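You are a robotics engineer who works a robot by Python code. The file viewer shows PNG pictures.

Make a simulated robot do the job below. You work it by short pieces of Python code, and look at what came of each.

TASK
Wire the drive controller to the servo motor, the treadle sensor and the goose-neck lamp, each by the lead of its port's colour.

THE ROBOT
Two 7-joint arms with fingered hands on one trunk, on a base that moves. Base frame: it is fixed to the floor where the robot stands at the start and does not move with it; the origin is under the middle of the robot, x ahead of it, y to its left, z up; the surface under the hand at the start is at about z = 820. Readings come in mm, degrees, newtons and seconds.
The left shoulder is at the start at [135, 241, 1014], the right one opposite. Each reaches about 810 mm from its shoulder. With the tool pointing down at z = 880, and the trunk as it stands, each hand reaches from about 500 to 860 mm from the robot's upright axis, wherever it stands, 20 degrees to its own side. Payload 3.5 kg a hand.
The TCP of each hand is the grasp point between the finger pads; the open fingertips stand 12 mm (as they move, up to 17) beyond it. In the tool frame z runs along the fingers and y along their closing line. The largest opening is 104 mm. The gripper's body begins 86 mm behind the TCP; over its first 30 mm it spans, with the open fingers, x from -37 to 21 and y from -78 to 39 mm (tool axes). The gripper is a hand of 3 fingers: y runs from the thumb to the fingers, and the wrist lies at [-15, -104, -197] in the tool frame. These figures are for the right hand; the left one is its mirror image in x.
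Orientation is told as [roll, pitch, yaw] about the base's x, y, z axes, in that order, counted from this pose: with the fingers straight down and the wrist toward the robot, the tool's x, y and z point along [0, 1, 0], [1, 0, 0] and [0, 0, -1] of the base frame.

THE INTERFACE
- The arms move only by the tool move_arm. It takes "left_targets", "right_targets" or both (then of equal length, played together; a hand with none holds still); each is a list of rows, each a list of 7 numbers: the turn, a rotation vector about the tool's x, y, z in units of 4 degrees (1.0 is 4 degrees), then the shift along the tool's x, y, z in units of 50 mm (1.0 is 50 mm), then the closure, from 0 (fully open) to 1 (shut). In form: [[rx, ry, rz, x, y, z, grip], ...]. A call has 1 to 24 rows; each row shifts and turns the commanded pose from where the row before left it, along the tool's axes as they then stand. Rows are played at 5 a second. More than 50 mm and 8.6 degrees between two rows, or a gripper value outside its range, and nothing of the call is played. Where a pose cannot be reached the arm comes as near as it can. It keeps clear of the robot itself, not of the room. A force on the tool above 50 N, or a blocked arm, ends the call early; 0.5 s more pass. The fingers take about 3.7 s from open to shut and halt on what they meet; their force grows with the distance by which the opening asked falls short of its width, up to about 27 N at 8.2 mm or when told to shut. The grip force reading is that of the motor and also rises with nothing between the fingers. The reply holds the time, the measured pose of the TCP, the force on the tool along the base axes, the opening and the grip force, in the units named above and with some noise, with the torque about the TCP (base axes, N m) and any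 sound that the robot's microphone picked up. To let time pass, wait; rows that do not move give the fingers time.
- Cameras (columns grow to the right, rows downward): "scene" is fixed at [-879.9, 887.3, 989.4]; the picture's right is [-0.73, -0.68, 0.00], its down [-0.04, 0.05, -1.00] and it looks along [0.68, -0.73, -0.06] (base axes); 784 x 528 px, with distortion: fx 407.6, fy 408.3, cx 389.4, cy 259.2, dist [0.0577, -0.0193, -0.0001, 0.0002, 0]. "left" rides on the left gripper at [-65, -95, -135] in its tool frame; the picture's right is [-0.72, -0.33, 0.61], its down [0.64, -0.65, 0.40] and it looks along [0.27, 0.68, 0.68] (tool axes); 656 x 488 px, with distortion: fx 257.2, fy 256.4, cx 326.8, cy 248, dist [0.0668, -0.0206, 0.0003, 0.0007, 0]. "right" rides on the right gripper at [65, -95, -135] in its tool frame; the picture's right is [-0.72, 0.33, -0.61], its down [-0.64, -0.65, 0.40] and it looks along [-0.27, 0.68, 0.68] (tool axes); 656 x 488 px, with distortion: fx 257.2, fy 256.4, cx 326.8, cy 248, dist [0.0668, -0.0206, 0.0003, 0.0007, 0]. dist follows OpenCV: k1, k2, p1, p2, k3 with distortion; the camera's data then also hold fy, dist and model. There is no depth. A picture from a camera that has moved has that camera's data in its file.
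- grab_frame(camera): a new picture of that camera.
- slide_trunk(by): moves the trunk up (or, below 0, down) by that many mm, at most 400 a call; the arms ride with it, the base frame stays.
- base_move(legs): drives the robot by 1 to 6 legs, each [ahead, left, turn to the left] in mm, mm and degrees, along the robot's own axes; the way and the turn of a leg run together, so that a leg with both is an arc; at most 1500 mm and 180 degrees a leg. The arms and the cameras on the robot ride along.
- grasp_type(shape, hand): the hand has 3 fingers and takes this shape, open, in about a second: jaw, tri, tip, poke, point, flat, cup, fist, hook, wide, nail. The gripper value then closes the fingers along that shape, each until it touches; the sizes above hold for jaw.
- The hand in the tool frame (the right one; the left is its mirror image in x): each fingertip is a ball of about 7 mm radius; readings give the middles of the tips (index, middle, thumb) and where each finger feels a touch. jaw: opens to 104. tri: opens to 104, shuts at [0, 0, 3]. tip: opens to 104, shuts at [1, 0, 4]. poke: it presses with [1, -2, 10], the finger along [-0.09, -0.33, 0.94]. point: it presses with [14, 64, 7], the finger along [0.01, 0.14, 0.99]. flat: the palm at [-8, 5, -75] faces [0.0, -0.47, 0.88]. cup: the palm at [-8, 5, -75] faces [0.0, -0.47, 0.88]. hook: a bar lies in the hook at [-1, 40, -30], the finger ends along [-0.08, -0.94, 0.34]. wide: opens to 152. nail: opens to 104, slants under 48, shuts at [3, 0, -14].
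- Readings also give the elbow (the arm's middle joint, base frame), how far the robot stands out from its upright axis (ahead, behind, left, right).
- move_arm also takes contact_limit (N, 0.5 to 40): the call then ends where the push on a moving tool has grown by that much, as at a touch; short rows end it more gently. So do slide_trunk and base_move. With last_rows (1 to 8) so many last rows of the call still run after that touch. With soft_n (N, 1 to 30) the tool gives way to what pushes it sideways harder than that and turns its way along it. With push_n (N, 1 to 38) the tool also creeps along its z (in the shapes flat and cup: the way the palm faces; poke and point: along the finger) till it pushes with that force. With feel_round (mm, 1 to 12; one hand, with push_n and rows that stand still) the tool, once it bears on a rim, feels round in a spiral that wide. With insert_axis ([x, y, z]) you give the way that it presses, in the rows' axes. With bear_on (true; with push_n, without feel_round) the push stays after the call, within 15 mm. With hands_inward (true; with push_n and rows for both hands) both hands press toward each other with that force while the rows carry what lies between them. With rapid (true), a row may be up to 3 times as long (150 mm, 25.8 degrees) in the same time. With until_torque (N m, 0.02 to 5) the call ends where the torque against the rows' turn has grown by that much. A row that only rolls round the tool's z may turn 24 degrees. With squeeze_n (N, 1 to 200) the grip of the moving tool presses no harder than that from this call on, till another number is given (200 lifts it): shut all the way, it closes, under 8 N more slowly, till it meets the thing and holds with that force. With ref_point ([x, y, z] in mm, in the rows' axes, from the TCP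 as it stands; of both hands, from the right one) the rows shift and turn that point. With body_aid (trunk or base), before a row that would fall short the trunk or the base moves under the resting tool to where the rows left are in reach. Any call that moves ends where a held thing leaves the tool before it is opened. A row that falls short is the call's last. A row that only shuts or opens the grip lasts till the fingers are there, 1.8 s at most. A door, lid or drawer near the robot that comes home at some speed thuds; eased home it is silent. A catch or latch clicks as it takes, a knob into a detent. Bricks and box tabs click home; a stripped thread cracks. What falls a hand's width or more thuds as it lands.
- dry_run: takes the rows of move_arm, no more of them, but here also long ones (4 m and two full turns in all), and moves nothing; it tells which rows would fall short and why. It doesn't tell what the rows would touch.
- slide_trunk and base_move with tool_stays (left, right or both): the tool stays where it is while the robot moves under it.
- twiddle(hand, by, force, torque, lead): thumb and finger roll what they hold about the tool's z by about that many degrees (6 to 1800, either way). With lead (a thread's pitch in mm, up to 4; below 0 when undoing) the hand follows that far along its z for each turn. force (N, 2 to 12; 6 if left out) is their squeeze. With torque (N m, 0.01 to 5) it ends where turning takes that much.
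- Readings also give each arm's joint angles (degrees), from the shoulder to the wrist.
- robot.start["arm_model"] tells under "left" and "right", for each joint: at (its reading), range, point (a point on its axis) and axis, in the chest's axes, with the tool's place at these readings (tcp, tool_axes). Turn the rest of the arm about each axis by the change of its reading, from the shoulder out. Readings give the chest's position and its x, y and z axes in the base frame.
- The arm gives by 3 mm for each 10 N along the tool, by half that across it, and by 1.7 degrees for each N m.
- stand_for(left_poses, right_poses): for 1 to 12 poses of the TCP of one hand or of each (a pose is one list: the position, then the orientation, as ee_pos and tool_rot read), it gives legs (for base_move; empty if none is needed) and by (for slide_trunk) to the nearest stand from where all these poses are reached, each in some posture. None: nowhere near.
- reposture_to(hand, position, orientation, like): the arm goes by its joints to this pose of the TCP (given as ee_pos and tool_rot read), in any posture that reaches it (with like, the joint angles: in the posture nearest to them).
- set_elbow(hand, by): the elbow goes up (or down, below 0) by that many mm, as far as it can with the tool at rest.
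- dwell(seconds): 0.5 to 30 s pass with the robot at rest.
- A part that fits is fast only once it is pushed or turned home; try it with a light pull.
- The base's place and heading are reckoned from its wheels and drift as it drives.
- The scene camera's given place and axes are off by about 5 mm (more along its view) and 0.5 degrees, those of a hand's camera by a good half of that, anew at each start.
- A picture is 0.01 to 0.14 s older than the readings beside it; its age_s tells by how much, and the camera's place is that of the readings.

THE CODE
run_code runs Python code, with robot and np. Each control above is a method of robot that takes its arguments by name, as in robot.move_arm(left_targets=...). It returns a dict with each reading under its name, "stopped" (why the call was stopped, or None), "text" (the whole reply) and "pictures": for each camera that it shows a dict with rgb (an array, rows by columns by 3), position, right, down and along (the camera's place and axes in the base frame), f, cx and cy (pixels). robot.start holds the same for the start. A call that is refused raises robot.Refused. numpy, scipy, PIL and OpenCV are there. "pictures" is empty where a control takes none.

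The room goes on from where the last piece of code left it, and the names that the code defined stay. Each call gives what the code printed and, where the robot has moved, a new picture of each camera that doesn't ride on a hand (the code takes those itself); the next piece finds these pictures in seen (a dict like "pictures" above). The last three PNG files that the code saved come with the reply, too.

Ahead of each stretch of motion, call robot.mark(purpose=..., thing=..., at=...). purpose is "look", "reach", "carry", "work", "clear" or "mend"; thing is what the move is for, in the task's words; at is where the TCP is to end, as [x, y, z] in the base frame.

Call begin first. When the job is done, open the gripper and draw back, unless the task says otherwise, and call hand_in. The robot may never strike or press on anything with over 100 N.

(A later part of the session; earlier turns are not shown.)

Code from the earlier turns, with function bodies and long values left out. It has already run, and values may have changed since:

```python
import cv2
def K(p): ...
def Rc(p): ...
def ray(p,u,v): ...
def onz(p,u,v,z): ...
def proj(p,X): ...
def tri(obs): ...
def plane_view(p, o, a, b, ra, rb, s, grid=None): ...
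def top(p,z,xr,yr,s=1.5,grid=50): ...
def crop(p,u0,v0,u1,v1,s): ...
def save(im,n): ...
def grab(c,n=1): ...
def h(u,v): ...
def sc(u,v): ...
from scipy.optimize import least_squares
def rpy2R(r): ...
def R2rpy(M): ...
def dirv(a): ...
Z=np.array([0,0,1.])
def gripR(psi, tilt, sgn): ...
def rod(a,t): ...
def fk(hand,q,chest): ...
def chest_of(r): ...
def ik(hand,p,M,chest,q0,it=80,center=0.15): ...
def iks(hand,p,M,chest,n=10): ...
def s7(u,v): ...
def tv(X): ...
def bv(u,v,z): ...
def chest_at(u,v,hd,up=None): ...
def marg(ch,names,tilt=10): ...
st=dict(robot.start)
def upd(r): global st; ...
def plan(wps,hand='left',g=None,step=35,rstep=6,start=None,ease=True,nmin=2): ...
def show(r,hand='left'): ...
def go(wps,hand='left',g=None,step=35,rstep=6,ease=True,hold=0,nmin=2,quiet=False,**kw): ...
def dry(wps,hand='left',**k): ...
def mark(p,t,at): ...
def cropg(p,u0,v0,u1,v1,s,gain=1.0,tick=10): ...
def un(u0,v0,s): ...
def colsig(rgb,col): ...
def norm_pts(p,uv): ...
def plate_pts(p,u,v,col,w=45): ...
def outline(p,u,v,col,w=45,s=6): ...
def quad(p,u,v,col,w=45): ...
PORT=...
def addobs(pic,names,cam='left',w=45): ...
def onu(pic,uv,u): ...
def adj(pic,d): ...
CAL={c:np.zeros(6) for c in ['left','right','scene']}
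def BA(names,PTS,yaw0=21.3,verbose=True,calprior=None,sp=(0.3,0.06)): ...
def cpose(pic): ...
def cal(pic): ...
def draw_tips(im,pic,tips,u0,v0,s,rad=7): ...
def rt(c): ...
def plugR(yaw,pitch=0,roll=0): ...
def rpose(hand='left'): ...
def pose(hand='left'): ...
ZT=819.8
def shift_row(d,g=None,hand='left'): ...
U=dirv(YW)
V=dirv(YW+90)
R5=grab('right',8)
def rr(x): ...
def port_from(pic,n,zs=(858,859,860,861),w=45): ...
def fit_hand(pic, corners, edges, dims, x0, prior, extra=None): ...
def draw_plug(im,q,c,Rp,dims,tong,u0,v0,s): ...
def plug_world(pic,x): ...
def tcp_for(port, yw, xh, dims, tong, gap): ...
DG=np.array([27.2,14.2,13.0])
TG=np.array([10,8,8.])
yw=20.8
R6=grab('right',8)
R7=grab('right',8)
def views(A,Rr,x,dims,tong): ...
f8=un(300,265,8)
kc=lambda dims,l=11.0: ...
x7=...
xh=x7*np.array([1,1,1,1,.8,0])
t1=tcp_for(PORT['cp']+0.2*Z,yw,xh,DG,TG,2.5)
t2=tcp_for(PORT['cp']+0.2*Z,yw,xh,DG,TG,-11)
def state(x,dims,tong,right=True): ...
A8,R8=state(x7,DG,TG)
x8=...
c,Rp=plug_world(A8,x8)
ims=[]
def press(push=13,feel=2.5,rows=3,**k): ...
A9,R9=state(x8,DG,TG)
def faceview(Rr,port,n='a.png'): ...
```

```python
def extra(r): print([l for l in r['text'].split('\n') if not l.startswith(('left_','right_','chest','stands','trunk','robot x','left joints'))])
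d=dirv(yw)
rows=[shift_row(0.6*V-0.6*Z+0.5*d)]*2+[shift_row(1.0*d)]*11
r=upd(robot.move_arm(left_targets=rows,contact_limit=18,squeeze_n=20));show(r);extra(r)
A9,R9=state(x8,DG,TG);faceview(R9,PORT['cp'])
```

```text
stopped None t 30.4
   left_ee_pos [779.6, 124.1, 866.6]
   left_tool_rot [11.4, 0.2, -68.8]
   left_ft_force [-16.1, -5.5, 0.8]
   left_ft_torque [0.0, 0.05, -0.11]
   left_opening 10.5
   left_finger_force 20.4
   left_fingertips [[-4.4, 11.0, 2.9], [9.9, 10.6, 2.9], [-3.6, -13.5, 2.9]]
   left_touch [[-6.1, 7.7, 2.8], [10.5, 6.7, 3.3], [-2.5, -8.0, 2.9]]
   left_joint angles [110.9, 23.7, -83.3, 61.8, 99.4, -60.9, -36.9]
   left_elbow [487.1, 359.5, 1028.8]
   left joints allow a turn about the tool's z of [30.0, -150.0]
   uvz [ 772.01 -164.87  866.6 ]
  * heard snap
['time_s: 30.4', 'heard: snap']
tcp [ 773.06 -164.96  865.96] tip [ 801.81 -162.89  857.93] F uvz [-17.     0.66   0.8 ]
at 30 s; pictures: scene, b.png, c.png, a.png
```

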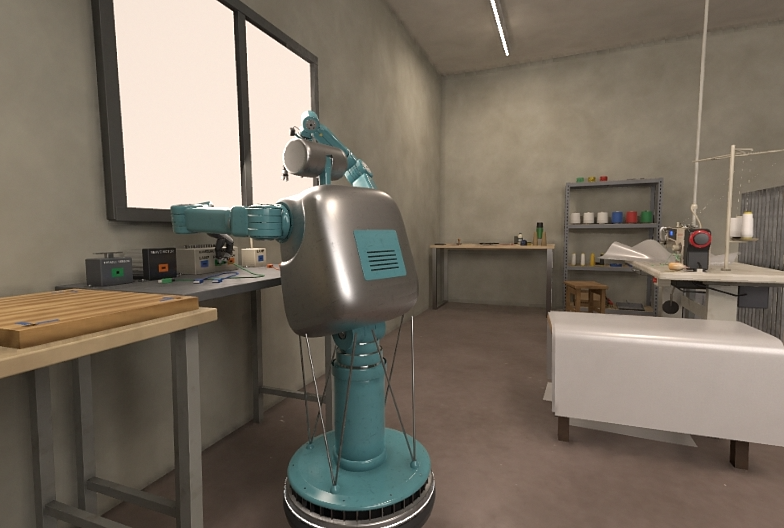

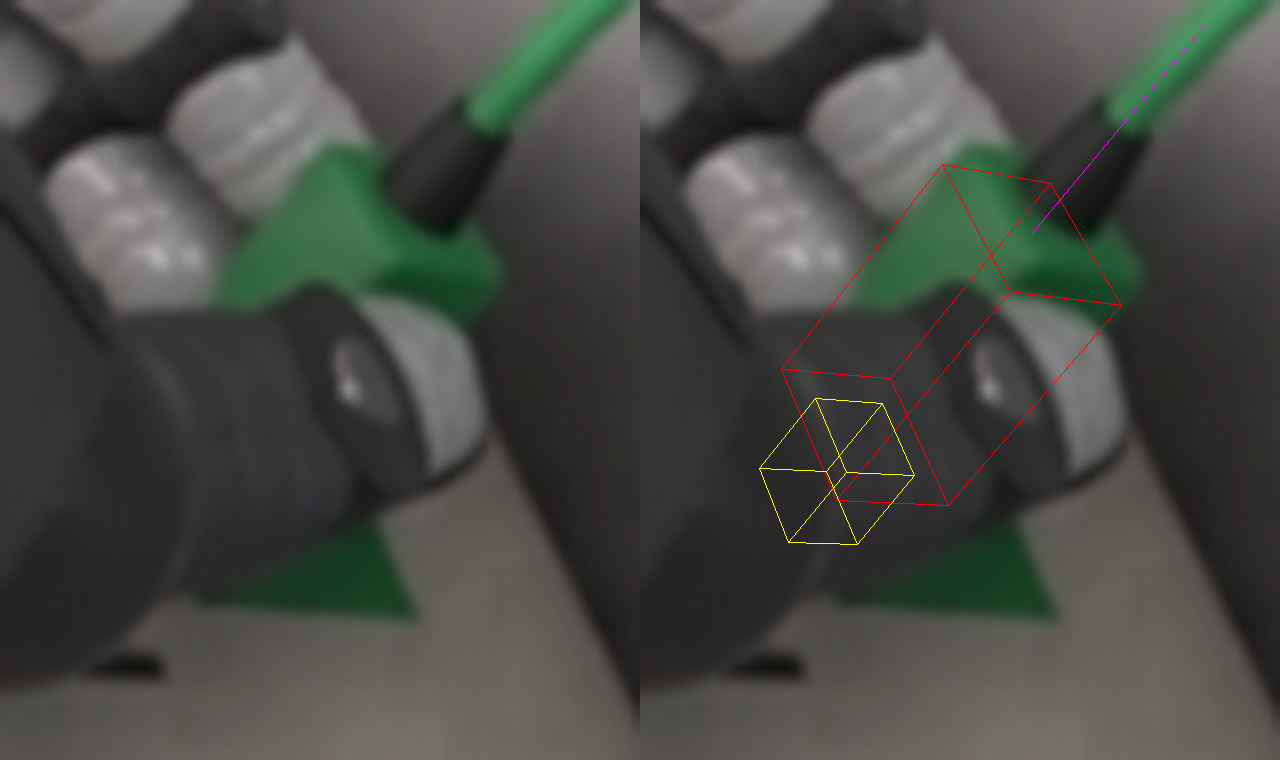

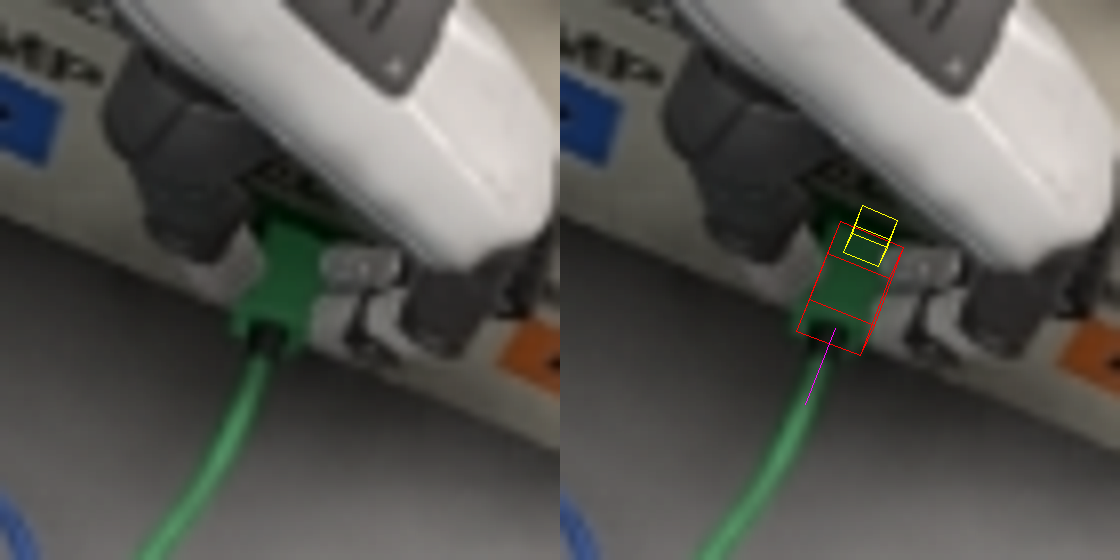

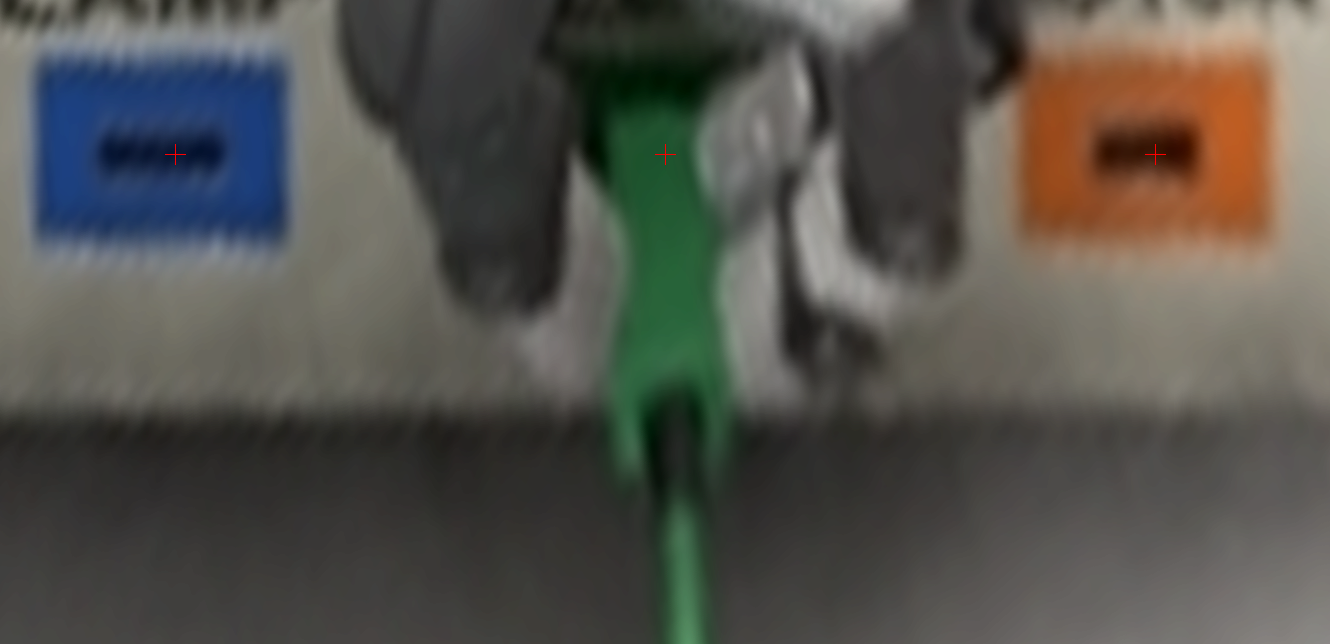

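```python
r=upd(robot.move_arm(left_targets=[shift_row(-2.5*d)]*4+[shift_row(0*d)]*2));show(r);extra(r)
A9,R9=state(x8,DG,TG);faceview(R9,PORT['cp'])
```

```text
stopped None t 31.8
   left_ee_pos [777.9, 123.6, 867.5]
   left_tool_rot [12.4, 0.0, -68.6]
   left_ft_force [-0.3, 0.8, 0.9]
   left_mean force [-0.45, -0.97, 1.52]
   left_ft_torque [0.01, -0.08, -0.03]
   left_opening 9.2
   left_finger_force 19.6
   left_fingertips [[-4.4, 11.0, 2.9], [10.2, 10.8, 4.5], [-2.0, -13.0, 3.5]]
   left_touch [[-5.3, 7.2, 3.5], [10.8, 6.2, 3.6], [-0.7, -8.3, 3.2]]
   left_joint angles [110.9, 24.9, -83.5, 64.6, 98.0, -59.9, -34.9]
   left_elbow [486.1, 365.6, 1029.5]
   left joints allow a turn about the tool's z of [30.0, -150.0]
   uvz [ 770.24 -164.73  867.5 ]
  * right_mean force [0.53, -0.01, -0.31]
['time_s: 31.8']
tcp [ 772.2  -164.75  867.12] tip [ 801.04 -162.62  859.42] F uvz [-0.77 -0.74  1.52]
at 32 s; pictures: scene, b.png, c.png, a.png
```

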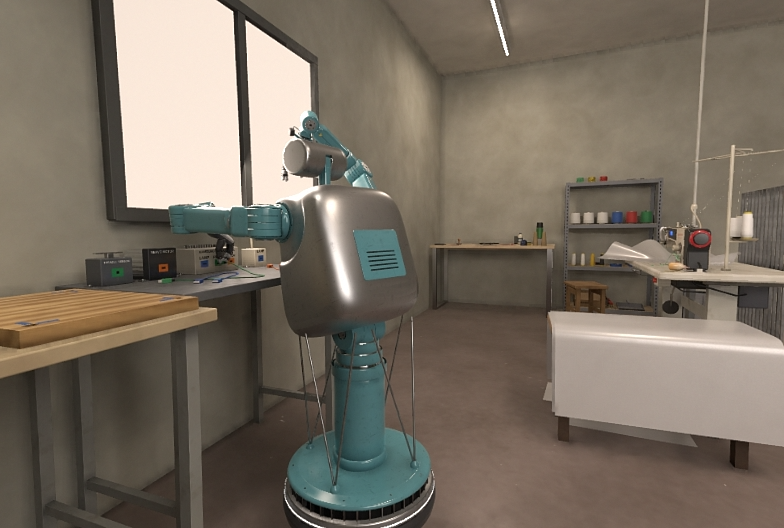

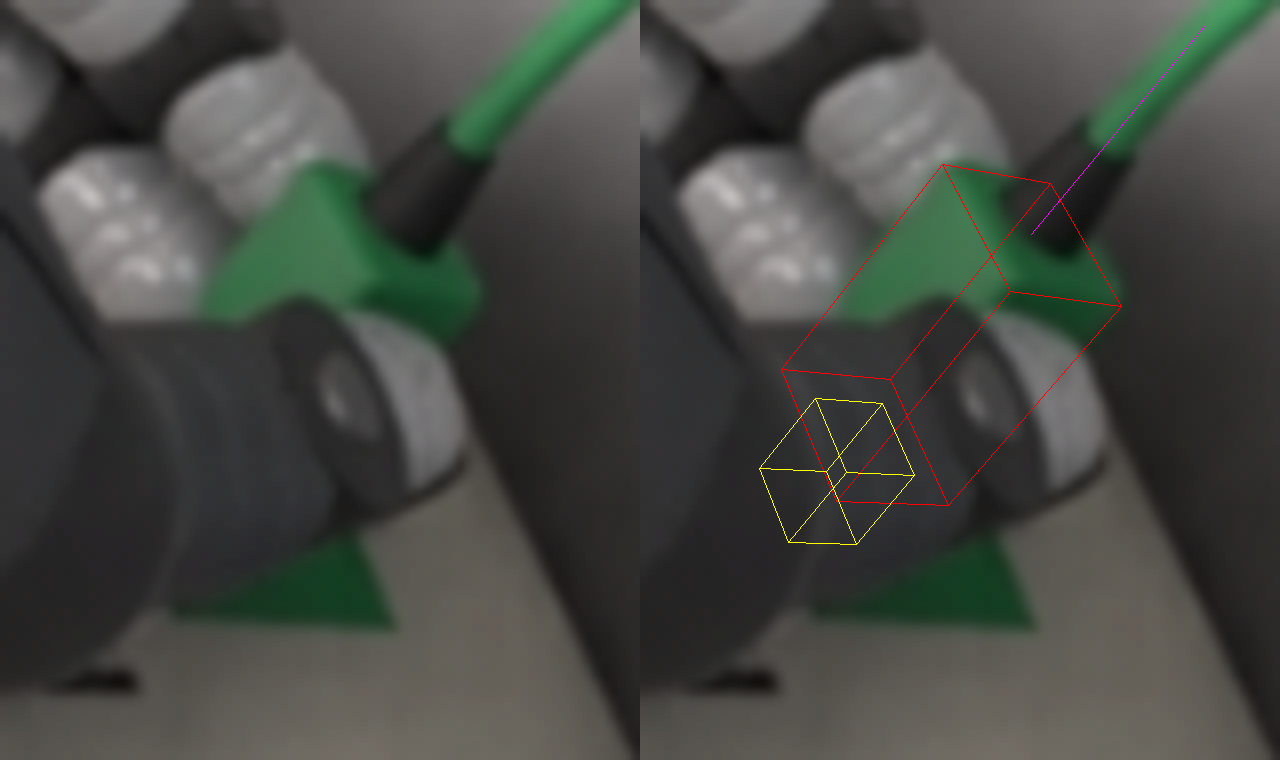

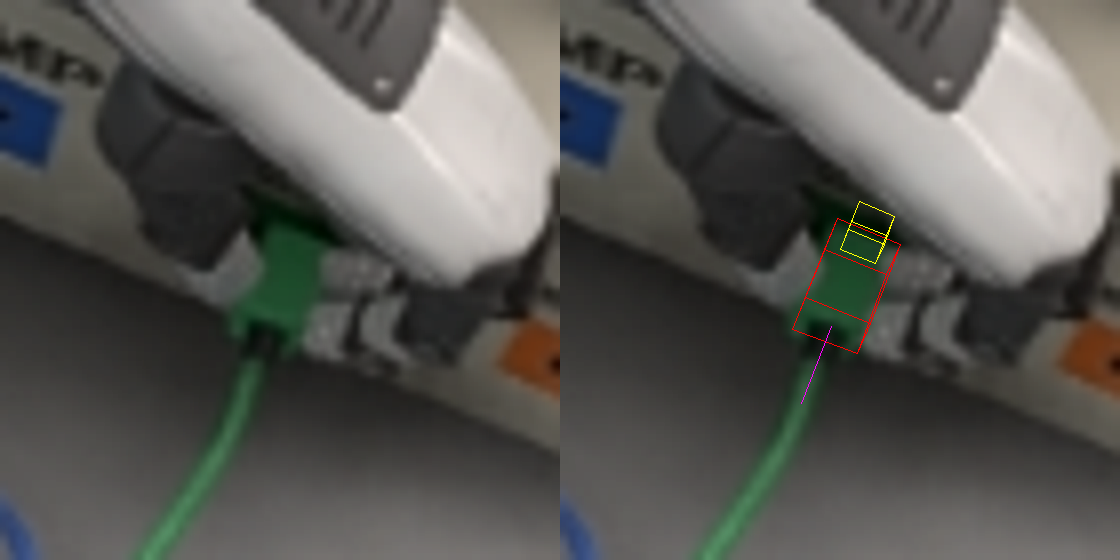

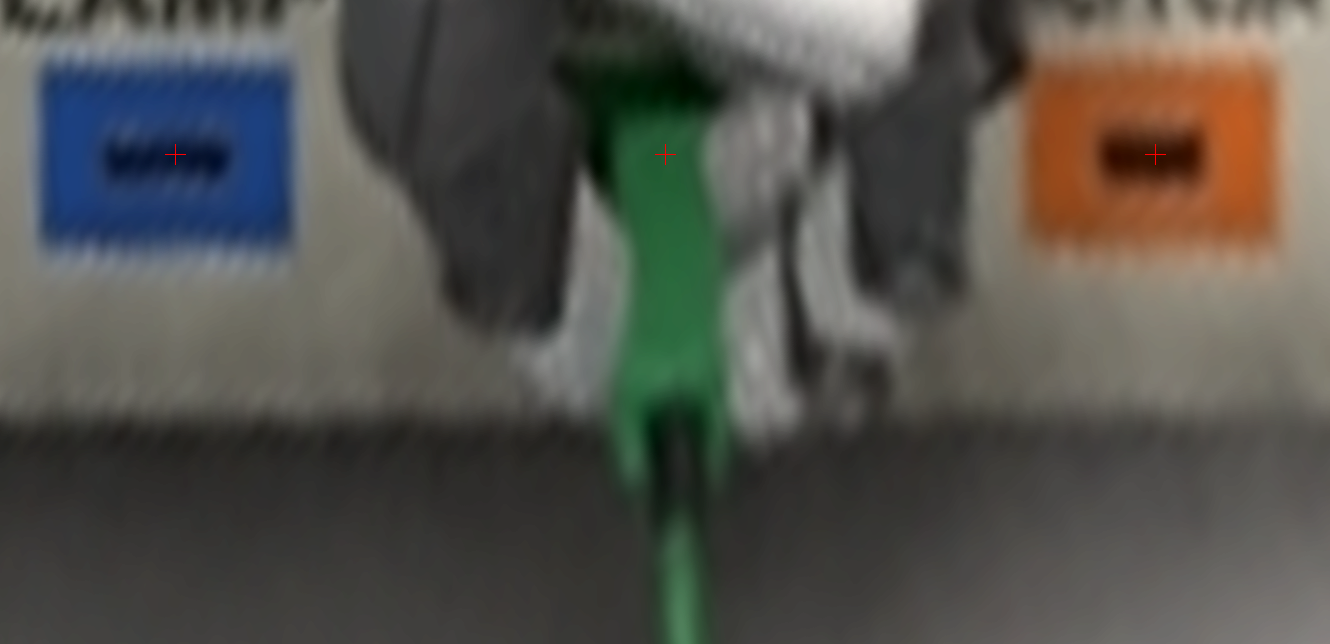

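```python
r=upd(robot.move_arm(left_targets=[shift_row(-1.5*d)]*2+[shift_row(0*d)]*2));extra(r)
A9,R9=state(x8,DG,TG)
```

```text
['time_s: 32.7']
tcp [ 769.79 -163.63  865.96] tip [ 798.63 -161.38  858.29] F uvz [ 4.31 -1.45  1.24]
at 33 s; pictures: scene, b.png, c.png
```

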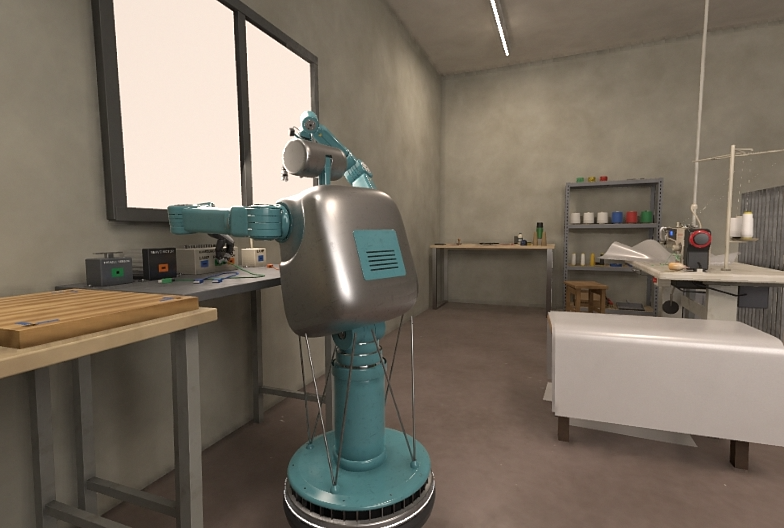

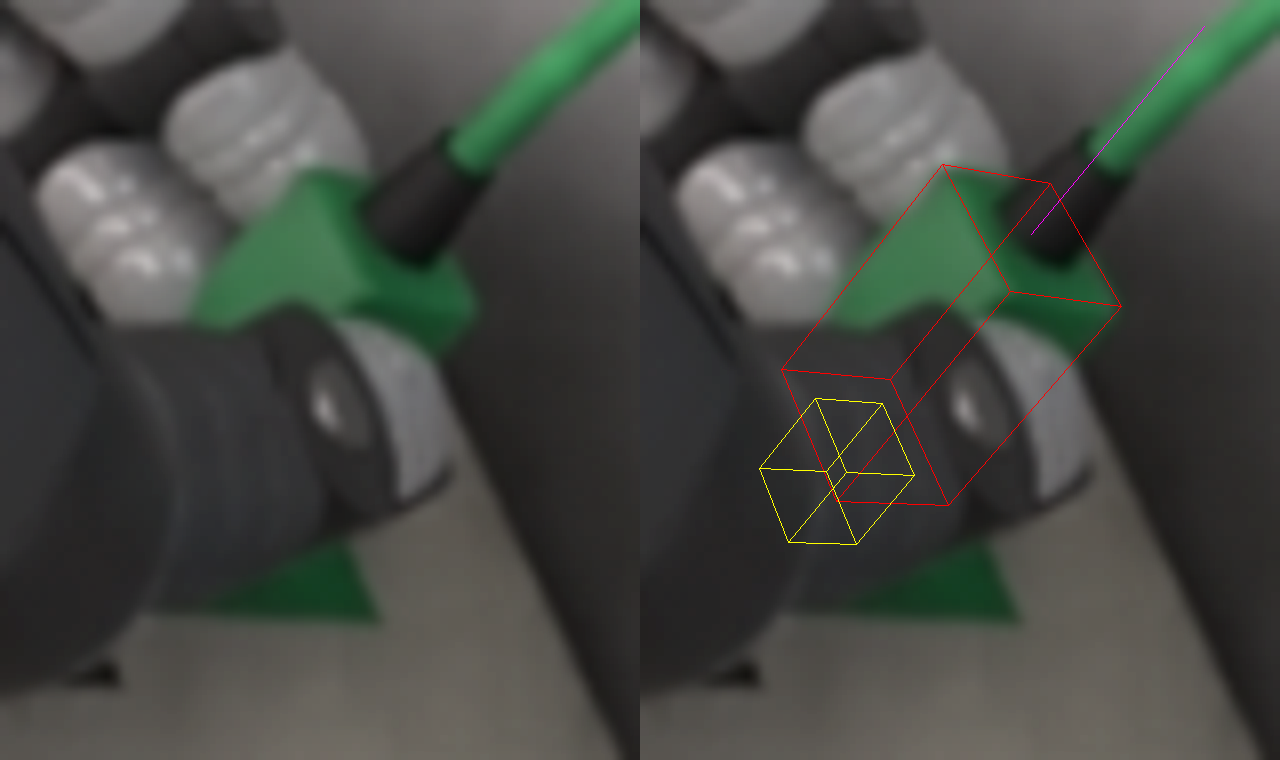

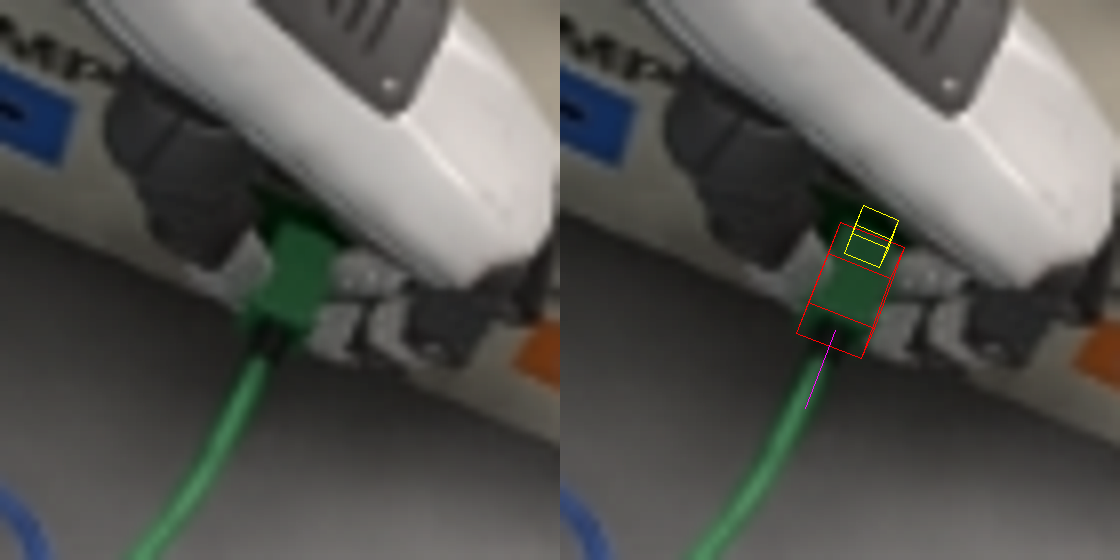

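```python
p,M=pose()
mark('clear','green lead',p-25*U+45*Z)
r=upd(robot.move_arm(left_targets=[shift_row(2*d),shift_row(2*d),shift_row(0*d,0.69)]));extra(r);print(r['left_opening'])
g2=np.array([582.8,398.2,826.3]);pg=g2-5*dirv(80)+6.3*Z;Mg=gripR(80,10,1)
mark('reach','green lead, second plug',pg)
p,M=pose()
r=go([(p-20*U+42*Z,M),(bv(700,0,915),gripR(50,10,1)),(pg+32*Z,Mg)],step=30)
B1=grab('left',8);RB=grab('right',8);print(cpose(B1)[0],R2rpy(cpose(B1)[1]))
save(cropg(B1,0,0,656,488,2,1.2),'a.png')
save(cropg(B1,325,265,405,345,10,1.4),'b.png')
save(cropg(RB,0,100,330,400,4,1.2),'c.png')
```

```text
['time_s: 34.8']
33.9
stopped None t 38.3
   left_ee_pos [579.9, 393.1, 867.1]
   left_tool_rot [10.1, 0.0, -9.9]
   left_ft_force [0.0, 0.6, -0.1]
   left_ft_torque [-0.01, -0.01, 0.02]
   left_opening 32.9
   left_finger_force 0.1
   left_fingertips [[-6.1, 23.3, 3.8], [11.4, 23.1, 4.5], [0.0, -24.5, 3.1]]
   left_joint angles [117.7, 84.5, -88.8, 127.7, 68.5, -71.5, 33.2]
   left_elbow [255.3, 564.7, 1021.5]
   left joints allow a turn about the tool's z of [200.0, -140.0]
   uvz [682.53 157.98 867.1 ]
[581.13 395.31 865.39] [10.16 -0.06 -9.91]
at 38 s; pictures: scene, a.png, b.png, c.png
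```

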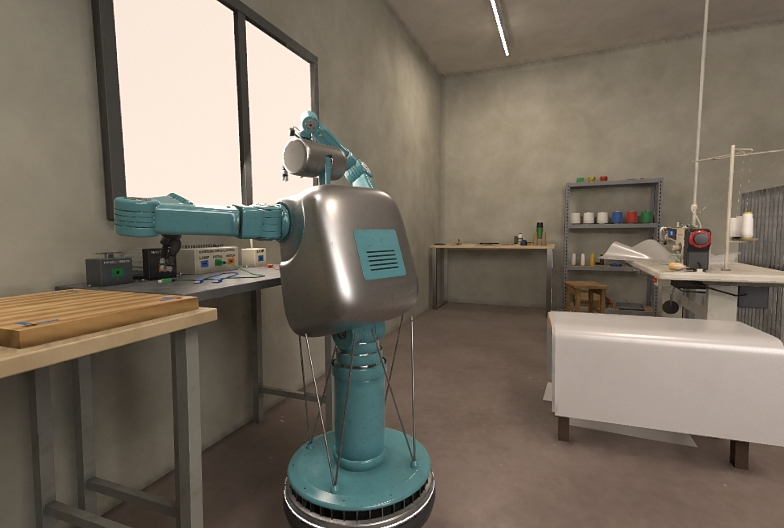

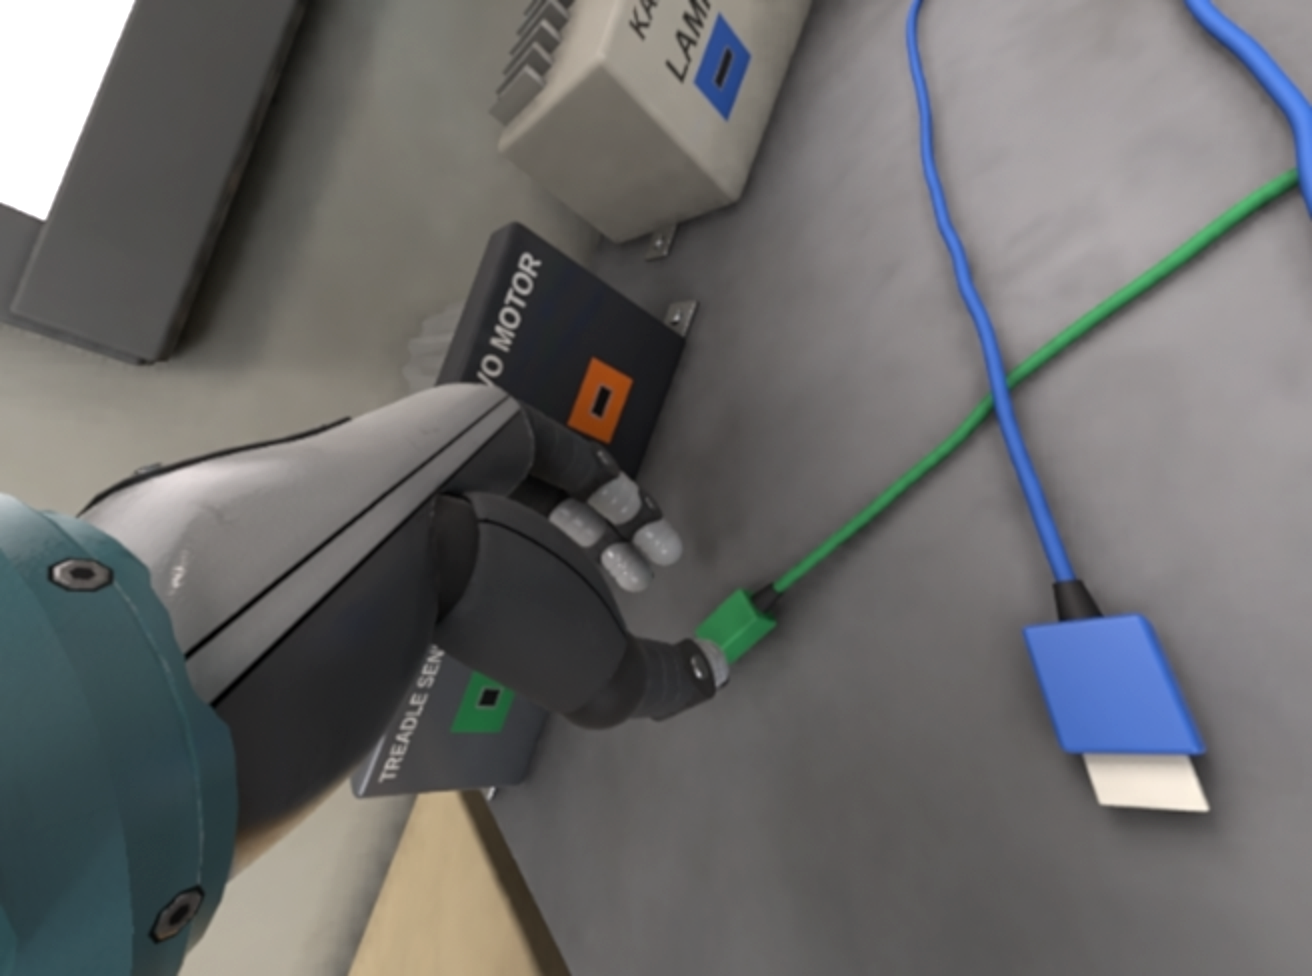

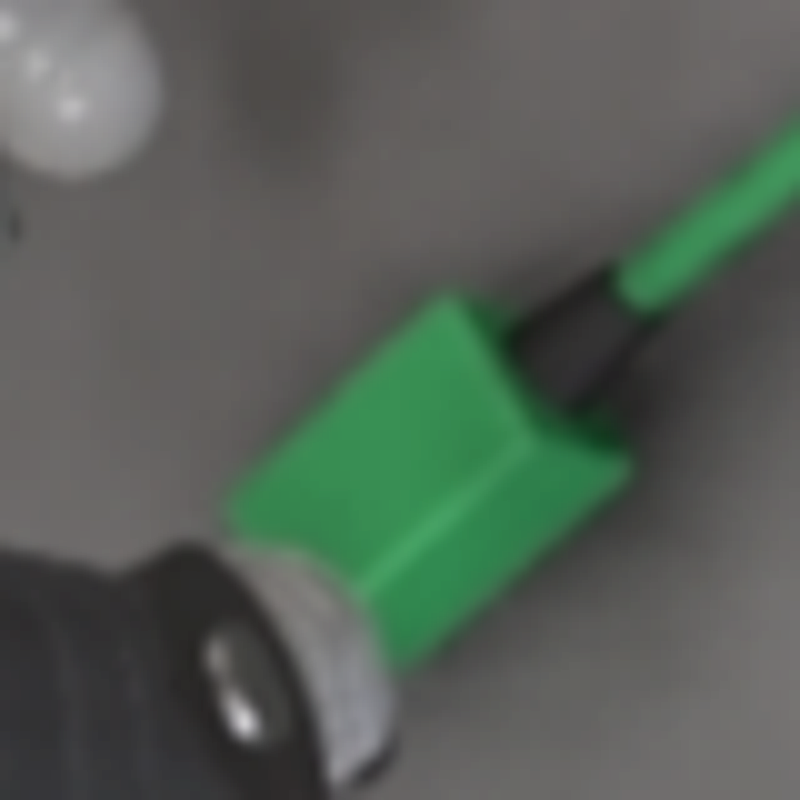

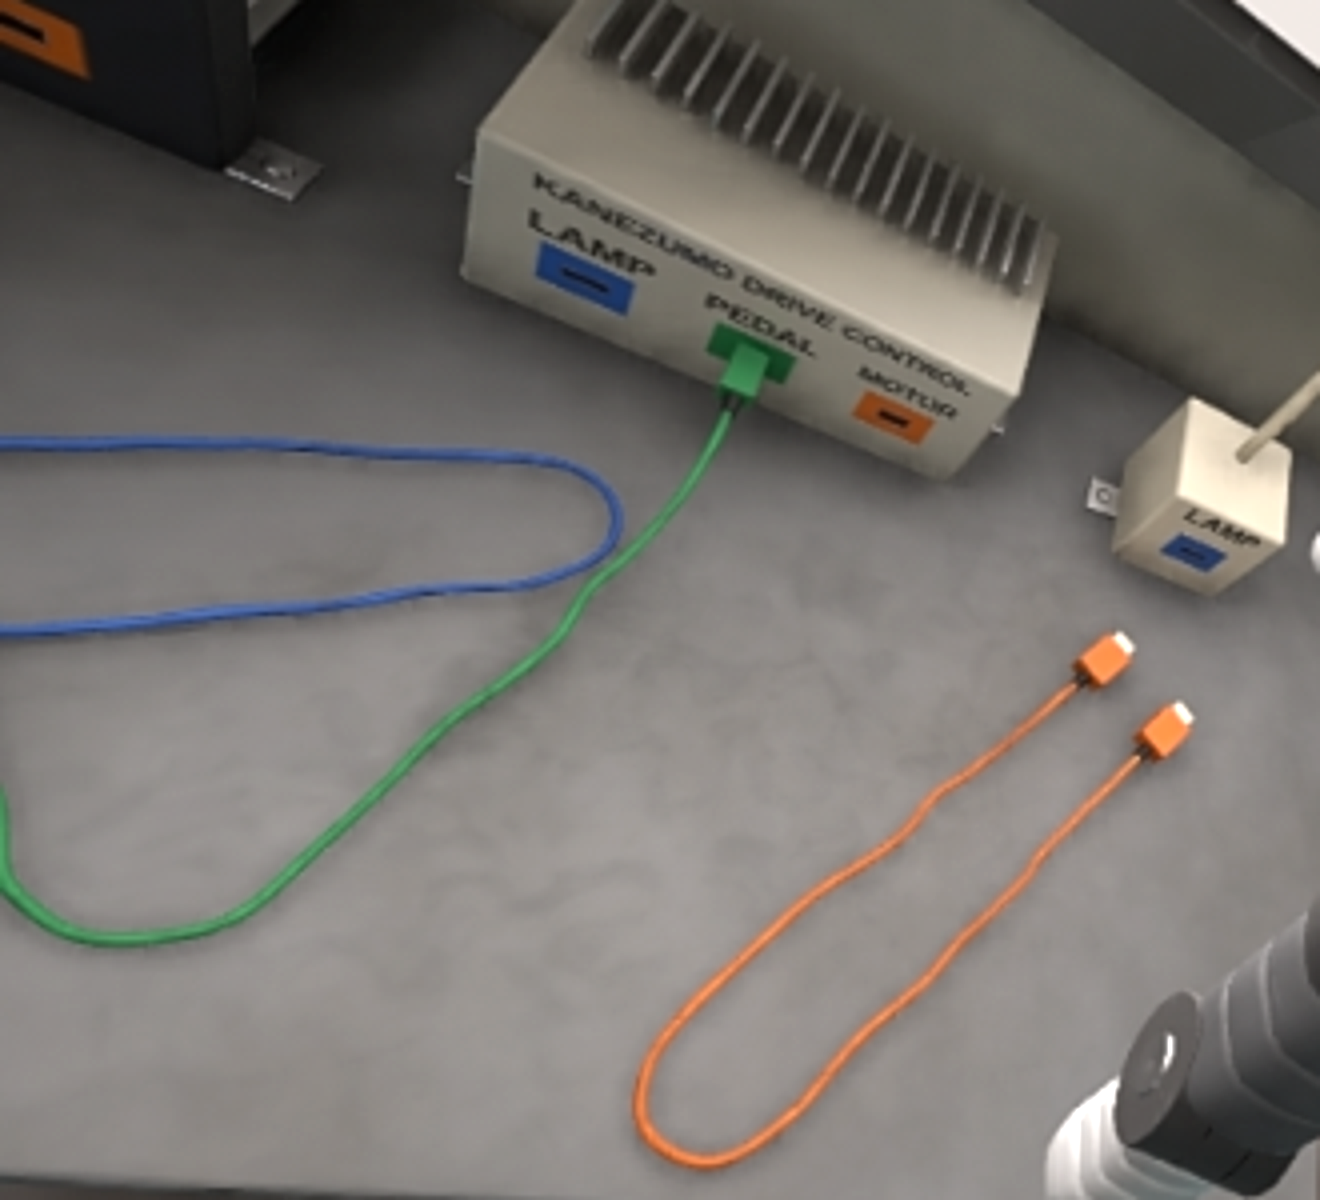

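```python
def fit_table(pic,corners,x0,dims=None,edges=(),zt=None):
    q=cal(pic);zt=zt or ZT
    def P3(x,k):
        dm=x[3:6] if dims is None else dims
        return np.r_[x[:2],zt+dm[2]/2]+plugR(x[2])@(np.array(k)*dm/2)
    def rr(x):
        r=[proj(q,P3(x,k))-uv for k,uv in corners.items()]
        for k1,k2,uv in edges:
            a=proj(q,P3(x,k1));b=proj(q,P3(x,k2));d=(b-a)/np.linalg.norm(b-a);r.append([(d[0]*(uv[1]-a[1])-d[1]*(uv[0]-a[0]))])
        return np.concatenate(r)
    s=least_squares(rr,x0);print('on table',s.x,'res',s.fun);return s.x
fb=un(325,265,10)
cs={(-1,-1,1):fb(452,283),(-1,1,1):fb(530,440),(1,-1,1):fb(218,510),(-1,1,-1):fb(640,462)}
fit_table(B1,cs,[582,398,80,27,14,13]);cs[kc(DG)]=fb(640,287)
xg=fit_table(B1,cs,[582,398,80],DG,[((-1,1,1),(1,1,1),fb(362,593))])
port_from(B1,'motor',zs=(858.3,));port_from(B1,'cl',zs=(858.3,))
save(cropg(B1,500,275,620,415,8,1.1),'a.png')
save(cropg(grab('scene',10),150,265,240,290,16,1.3),'c.png')
```

```text
on table [580.88 400.71  79.68  28.34  13.99  13.06] res [-0.26  0.43  0.42 -0.26 -0.18 -0.19 -0.01  0.03]
on table [580.77 400.47  80.39] res [-0.68  0.56  0.26 -0.05  0.5  -0.59 -0.22  0.22  0.03 -0.32  0.25]
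motor 858.3 [790.66  89.11  20.59  36.29  26.5 ] 0.12
cl 858.3 [790.29 -90.72  21.25  35.88  25.61] 0.03
at 38 s; pictures: a.png, c.png
```

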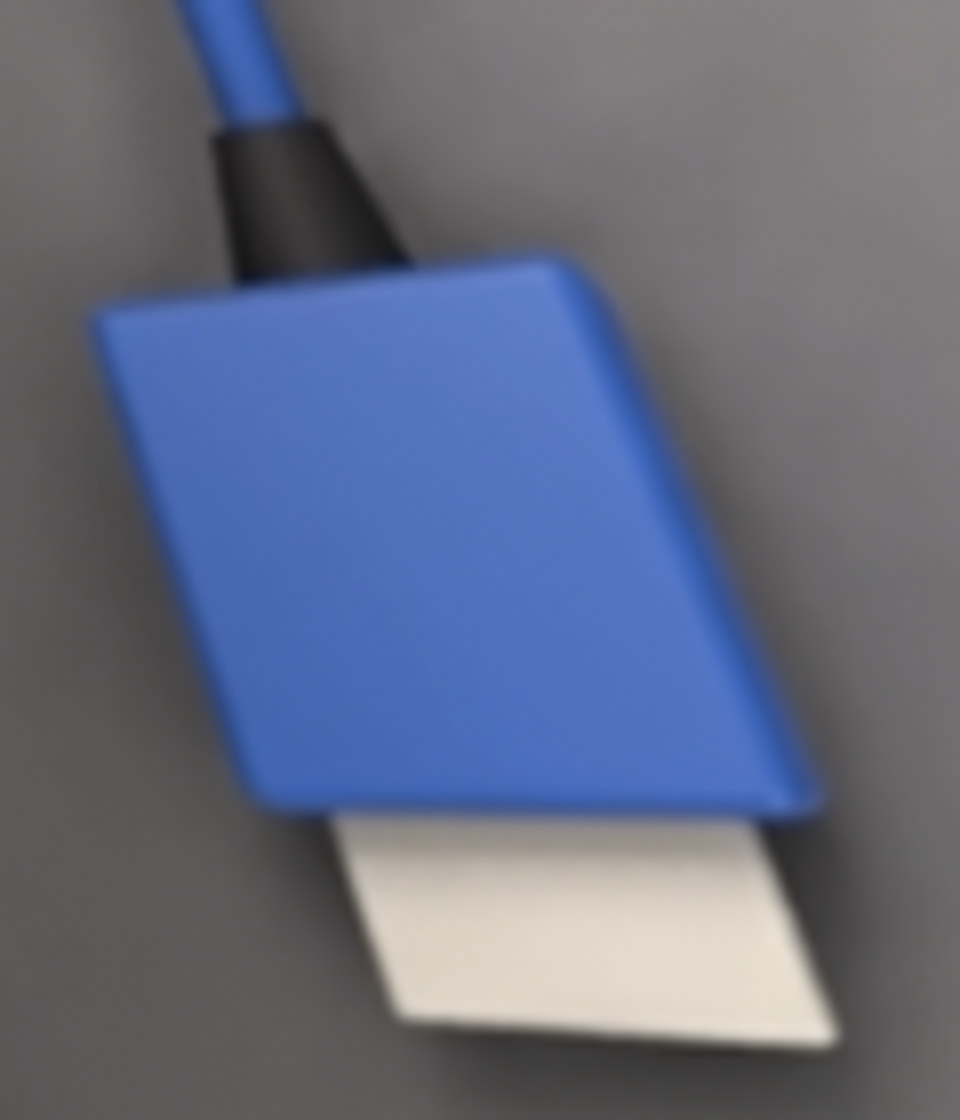

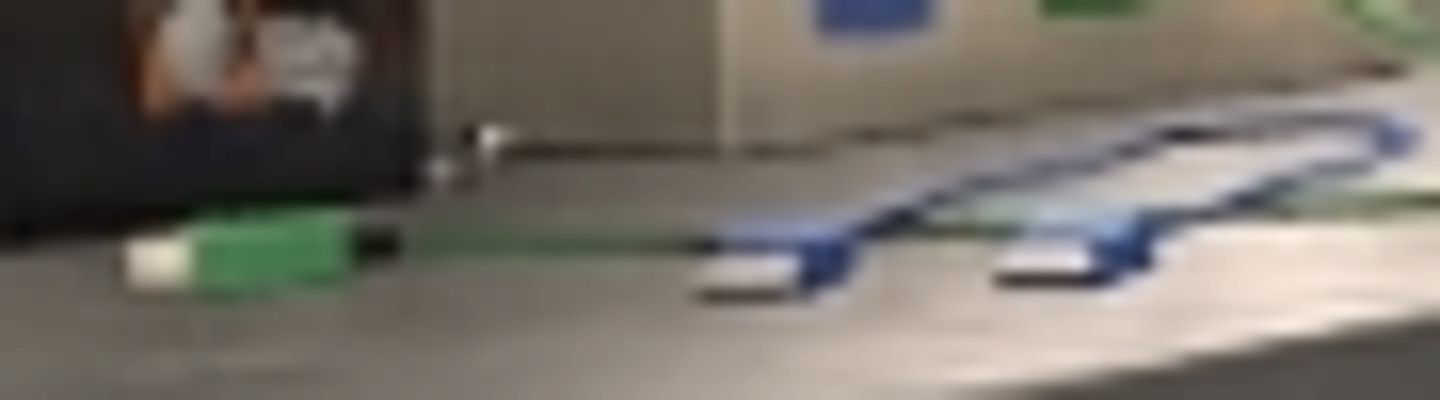

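```python
fb=un(500,275,8)
fit_table(B1,{(-1,-1,1):fb(84,305),(-1,1,1):fb(556,250),(1,-1,1):fb(252,810),(1,1,1):fb(792,808),(1,1,-1):fb(834,822),(-1,1,-1):fb(606,288)},[500,337,143,28,24,9])
def descend(xg,ahead,z,tilt):
    pg=np.r_[xg[:2],z]-ahead*dirv(xg[2]);Mg=gripR(xg[2],tilt,1)
    r=go([(pg+14*Z,Mg),(pg,Mg)],step=4,ease=False,contact_limit=3)
    A=grab('left',8);print(cpose(A)[0],R2rpy(cpose(A)[1]),'aim',pg)
    return A
B2=descend(xg,5,832,10)
save(draw_plug(cropg(B2,295,255,385,345,10,1.4),cal(B2),np.r_[xg[:2],ZT+6.5],plugR(xg[2]),DG,TG,295,255,10),'b.png')
print(plugR(xg[2]).T@(np.r_[xg[:2],ZT+6.5]-cpose(B2)[0]))
```

```text
on table [494.75 334.7  142.35  26.99  21.18  16.01] res [ 0.07 -0.06 -0.17 -0.19 -0.07 -0.28  0.59  1.09 -0.39 -1.01 -0.1   0.37]
stopped stopped in row 9 (left hand): the force on the tool changed by as much as was asked; the commanded pose now lies on the row's line, as far along as the tool got t 41.2
   left_ee_pos [580.4, 394.4, 833.7]
   left_tool_rot [9.8, 0.0, -9.4]
   left_ft_force [0.7, 0.8, 1.7]
   left_ft_torque [0.01, -0.08, 0.0]
   left_opening 31.7
   left_finger_force 0.2
   left_fingertips [[-6.1, 23.3, 3.8], [11.4, 23.1, 4.5], [0.0, -24.5, 3.1]]
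   left_touch [[-10.1, 24.0, 11.7], None, None]
   left_joint angles [113.2, 85.2, -91.0, 128.5, 63.3, -67.1, 36.0]
   left_elbow [252.3, 562.9, 1017.9]
   left joints allow a turn about the tool's z of [200.0, -130.0]
   uvz [683.47 159.01 833.7 ]
  * stopped in row 9 (left hand) the force on the tool changed by as much as was asked; the commanded pose now lies on the row's line, as far along as the tool got
[580.39 394.44 833.47] [ 9.85  0.02 -9.46] aim [579.94 395.54 832.  ]
[ 6.01  0.63 -7.17]
at 41 s; pictures: scene, b.png
```

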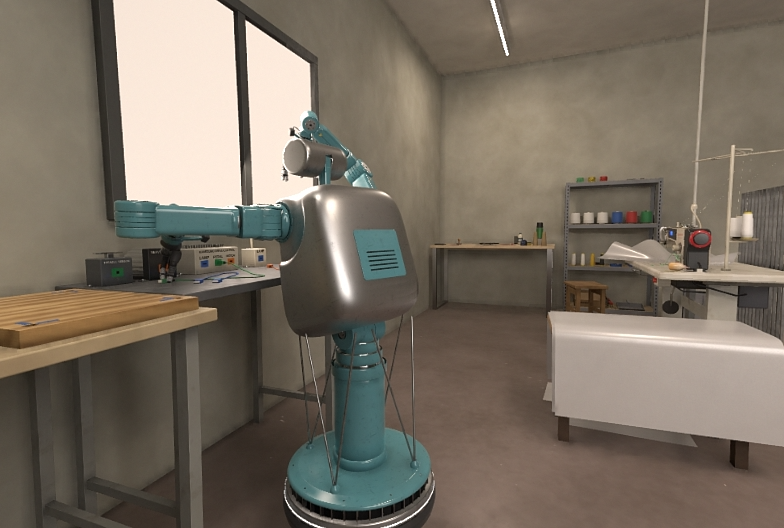

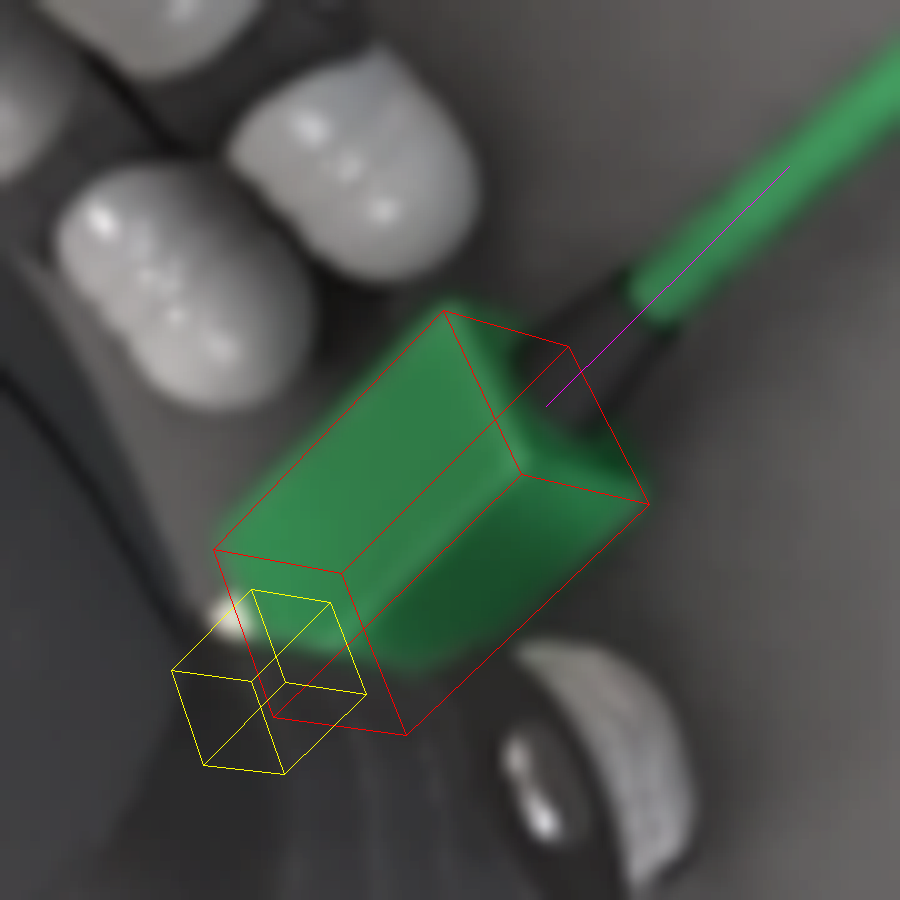

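```python
r=upd(robot.move_arm(left_targets=[shift_row([0,0,0],1.0),shift_row([0,0,0]),shift_row([0,0,0])],squeeze_n=15));show(r)
ok=all(t is not None for t in r.get('left_touch',[None])) and r['left_opening']>6
if ok:
    PORT['tread']=bv(791.5,249,858.3)
    p,M=pose();tgt=PORT['tread']-88*U+55*Z-6*V
    mark('carry','green lead to the treadle sensor',PORT['tread']-34*U+7*Z)
    r=go([(p+25*Z+5*V,M),(tgt,gripR(yw,10,1))],step=20,rstep=6,hold=1)
B3=grab('left',8);print(cpose(B3)[0],R2rpy(cpose(B3)[1]))
save(cropg(B3,0,0,656,488,2,1.2),'a.png')
views(B3,None,np.array([5.3,.5,-7,0,0,0]),DG,TG)
ce=port_from(B3,'tread')
```

```text
stopped None t 42.9
   left_ee_pos [580.4, 394.1, 833.6]
   left_tool_rot [9.8, 0.1, -9.5]
   left_ft_force [0.5, -0.6, 2.2]
   left_mean force [0.5, 0.03, 2.52]
   left_ft_torque [-0.01, -0.01, 0.02]
   left_opening 8.4
   left_finger_force 14.8
   left_fingertips [[-6.2, 9.5, 4.1], [10.7, 10.0, 4.8], [0.1, -15.2, 3.2]]
   left_touch [[-6.8, 6.0, 4.8], [11.2, 4.9, 4.1], [0.2, -10.1, 2.9]]
   left_joint angles [113.2, 85.1, -91.0, 128.4, 63.4, -67.1, 36.0]
   left_elbow [253.7, 564.1, 1015.9]
   left joints allow a turn about the tool's z of [200.0, -130.0]
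   uvz [683.36 158.73 833.6 ]
  * right_mean force [-0.32, -0.01, -0.09]
stopped None t 46.0
   left_ee_pos [568.1, 479.5, 914.2]
   left_tool_rot [9.9, 0.1, -69.5]
   left_ft_force [-0.3, -0.1, 0.3]
   left_ft_torque [0.02, -0.02, 0.03]
   left_opening 8.3
   left_finger_force 14.6
   left_fingertips [[-6.2, 9.5, 4.1], [10.7, 10.0, 4.8], [0.1, -15.2, 3.2]]
   left_touch [[-5.3, 5.9, 3.8], [10.3, 5.2, 3.9], [-0.4, -10.2, 3.0]]
   left_joint angles [116.2, 85.7, -79.6, 90.4, 119.9, -82.9, -65.2]
   left_elbow [246.2, 560.8, 1024.6]
   left joints allow a turn about the tool's z of [120.0, -210.0]
   uvz [702.63 242.84 914.2 ]
[570.17 479.9  913.46] [  9.94   0.11 -69.51]
tread 858 [793.22 247.27  21.2   36.34  26.05] 0.09
tread 859 [792.24 247.78  21.2   36.13  25.91] 0.09
tread 860 [791.26 248.29  21.2   35.93  25.76] 0.09
tread 861 [790.28 248.8   21.2   35.73  25.62] 0.09
at 46 s; pictures: scene, a.png, b.png
```

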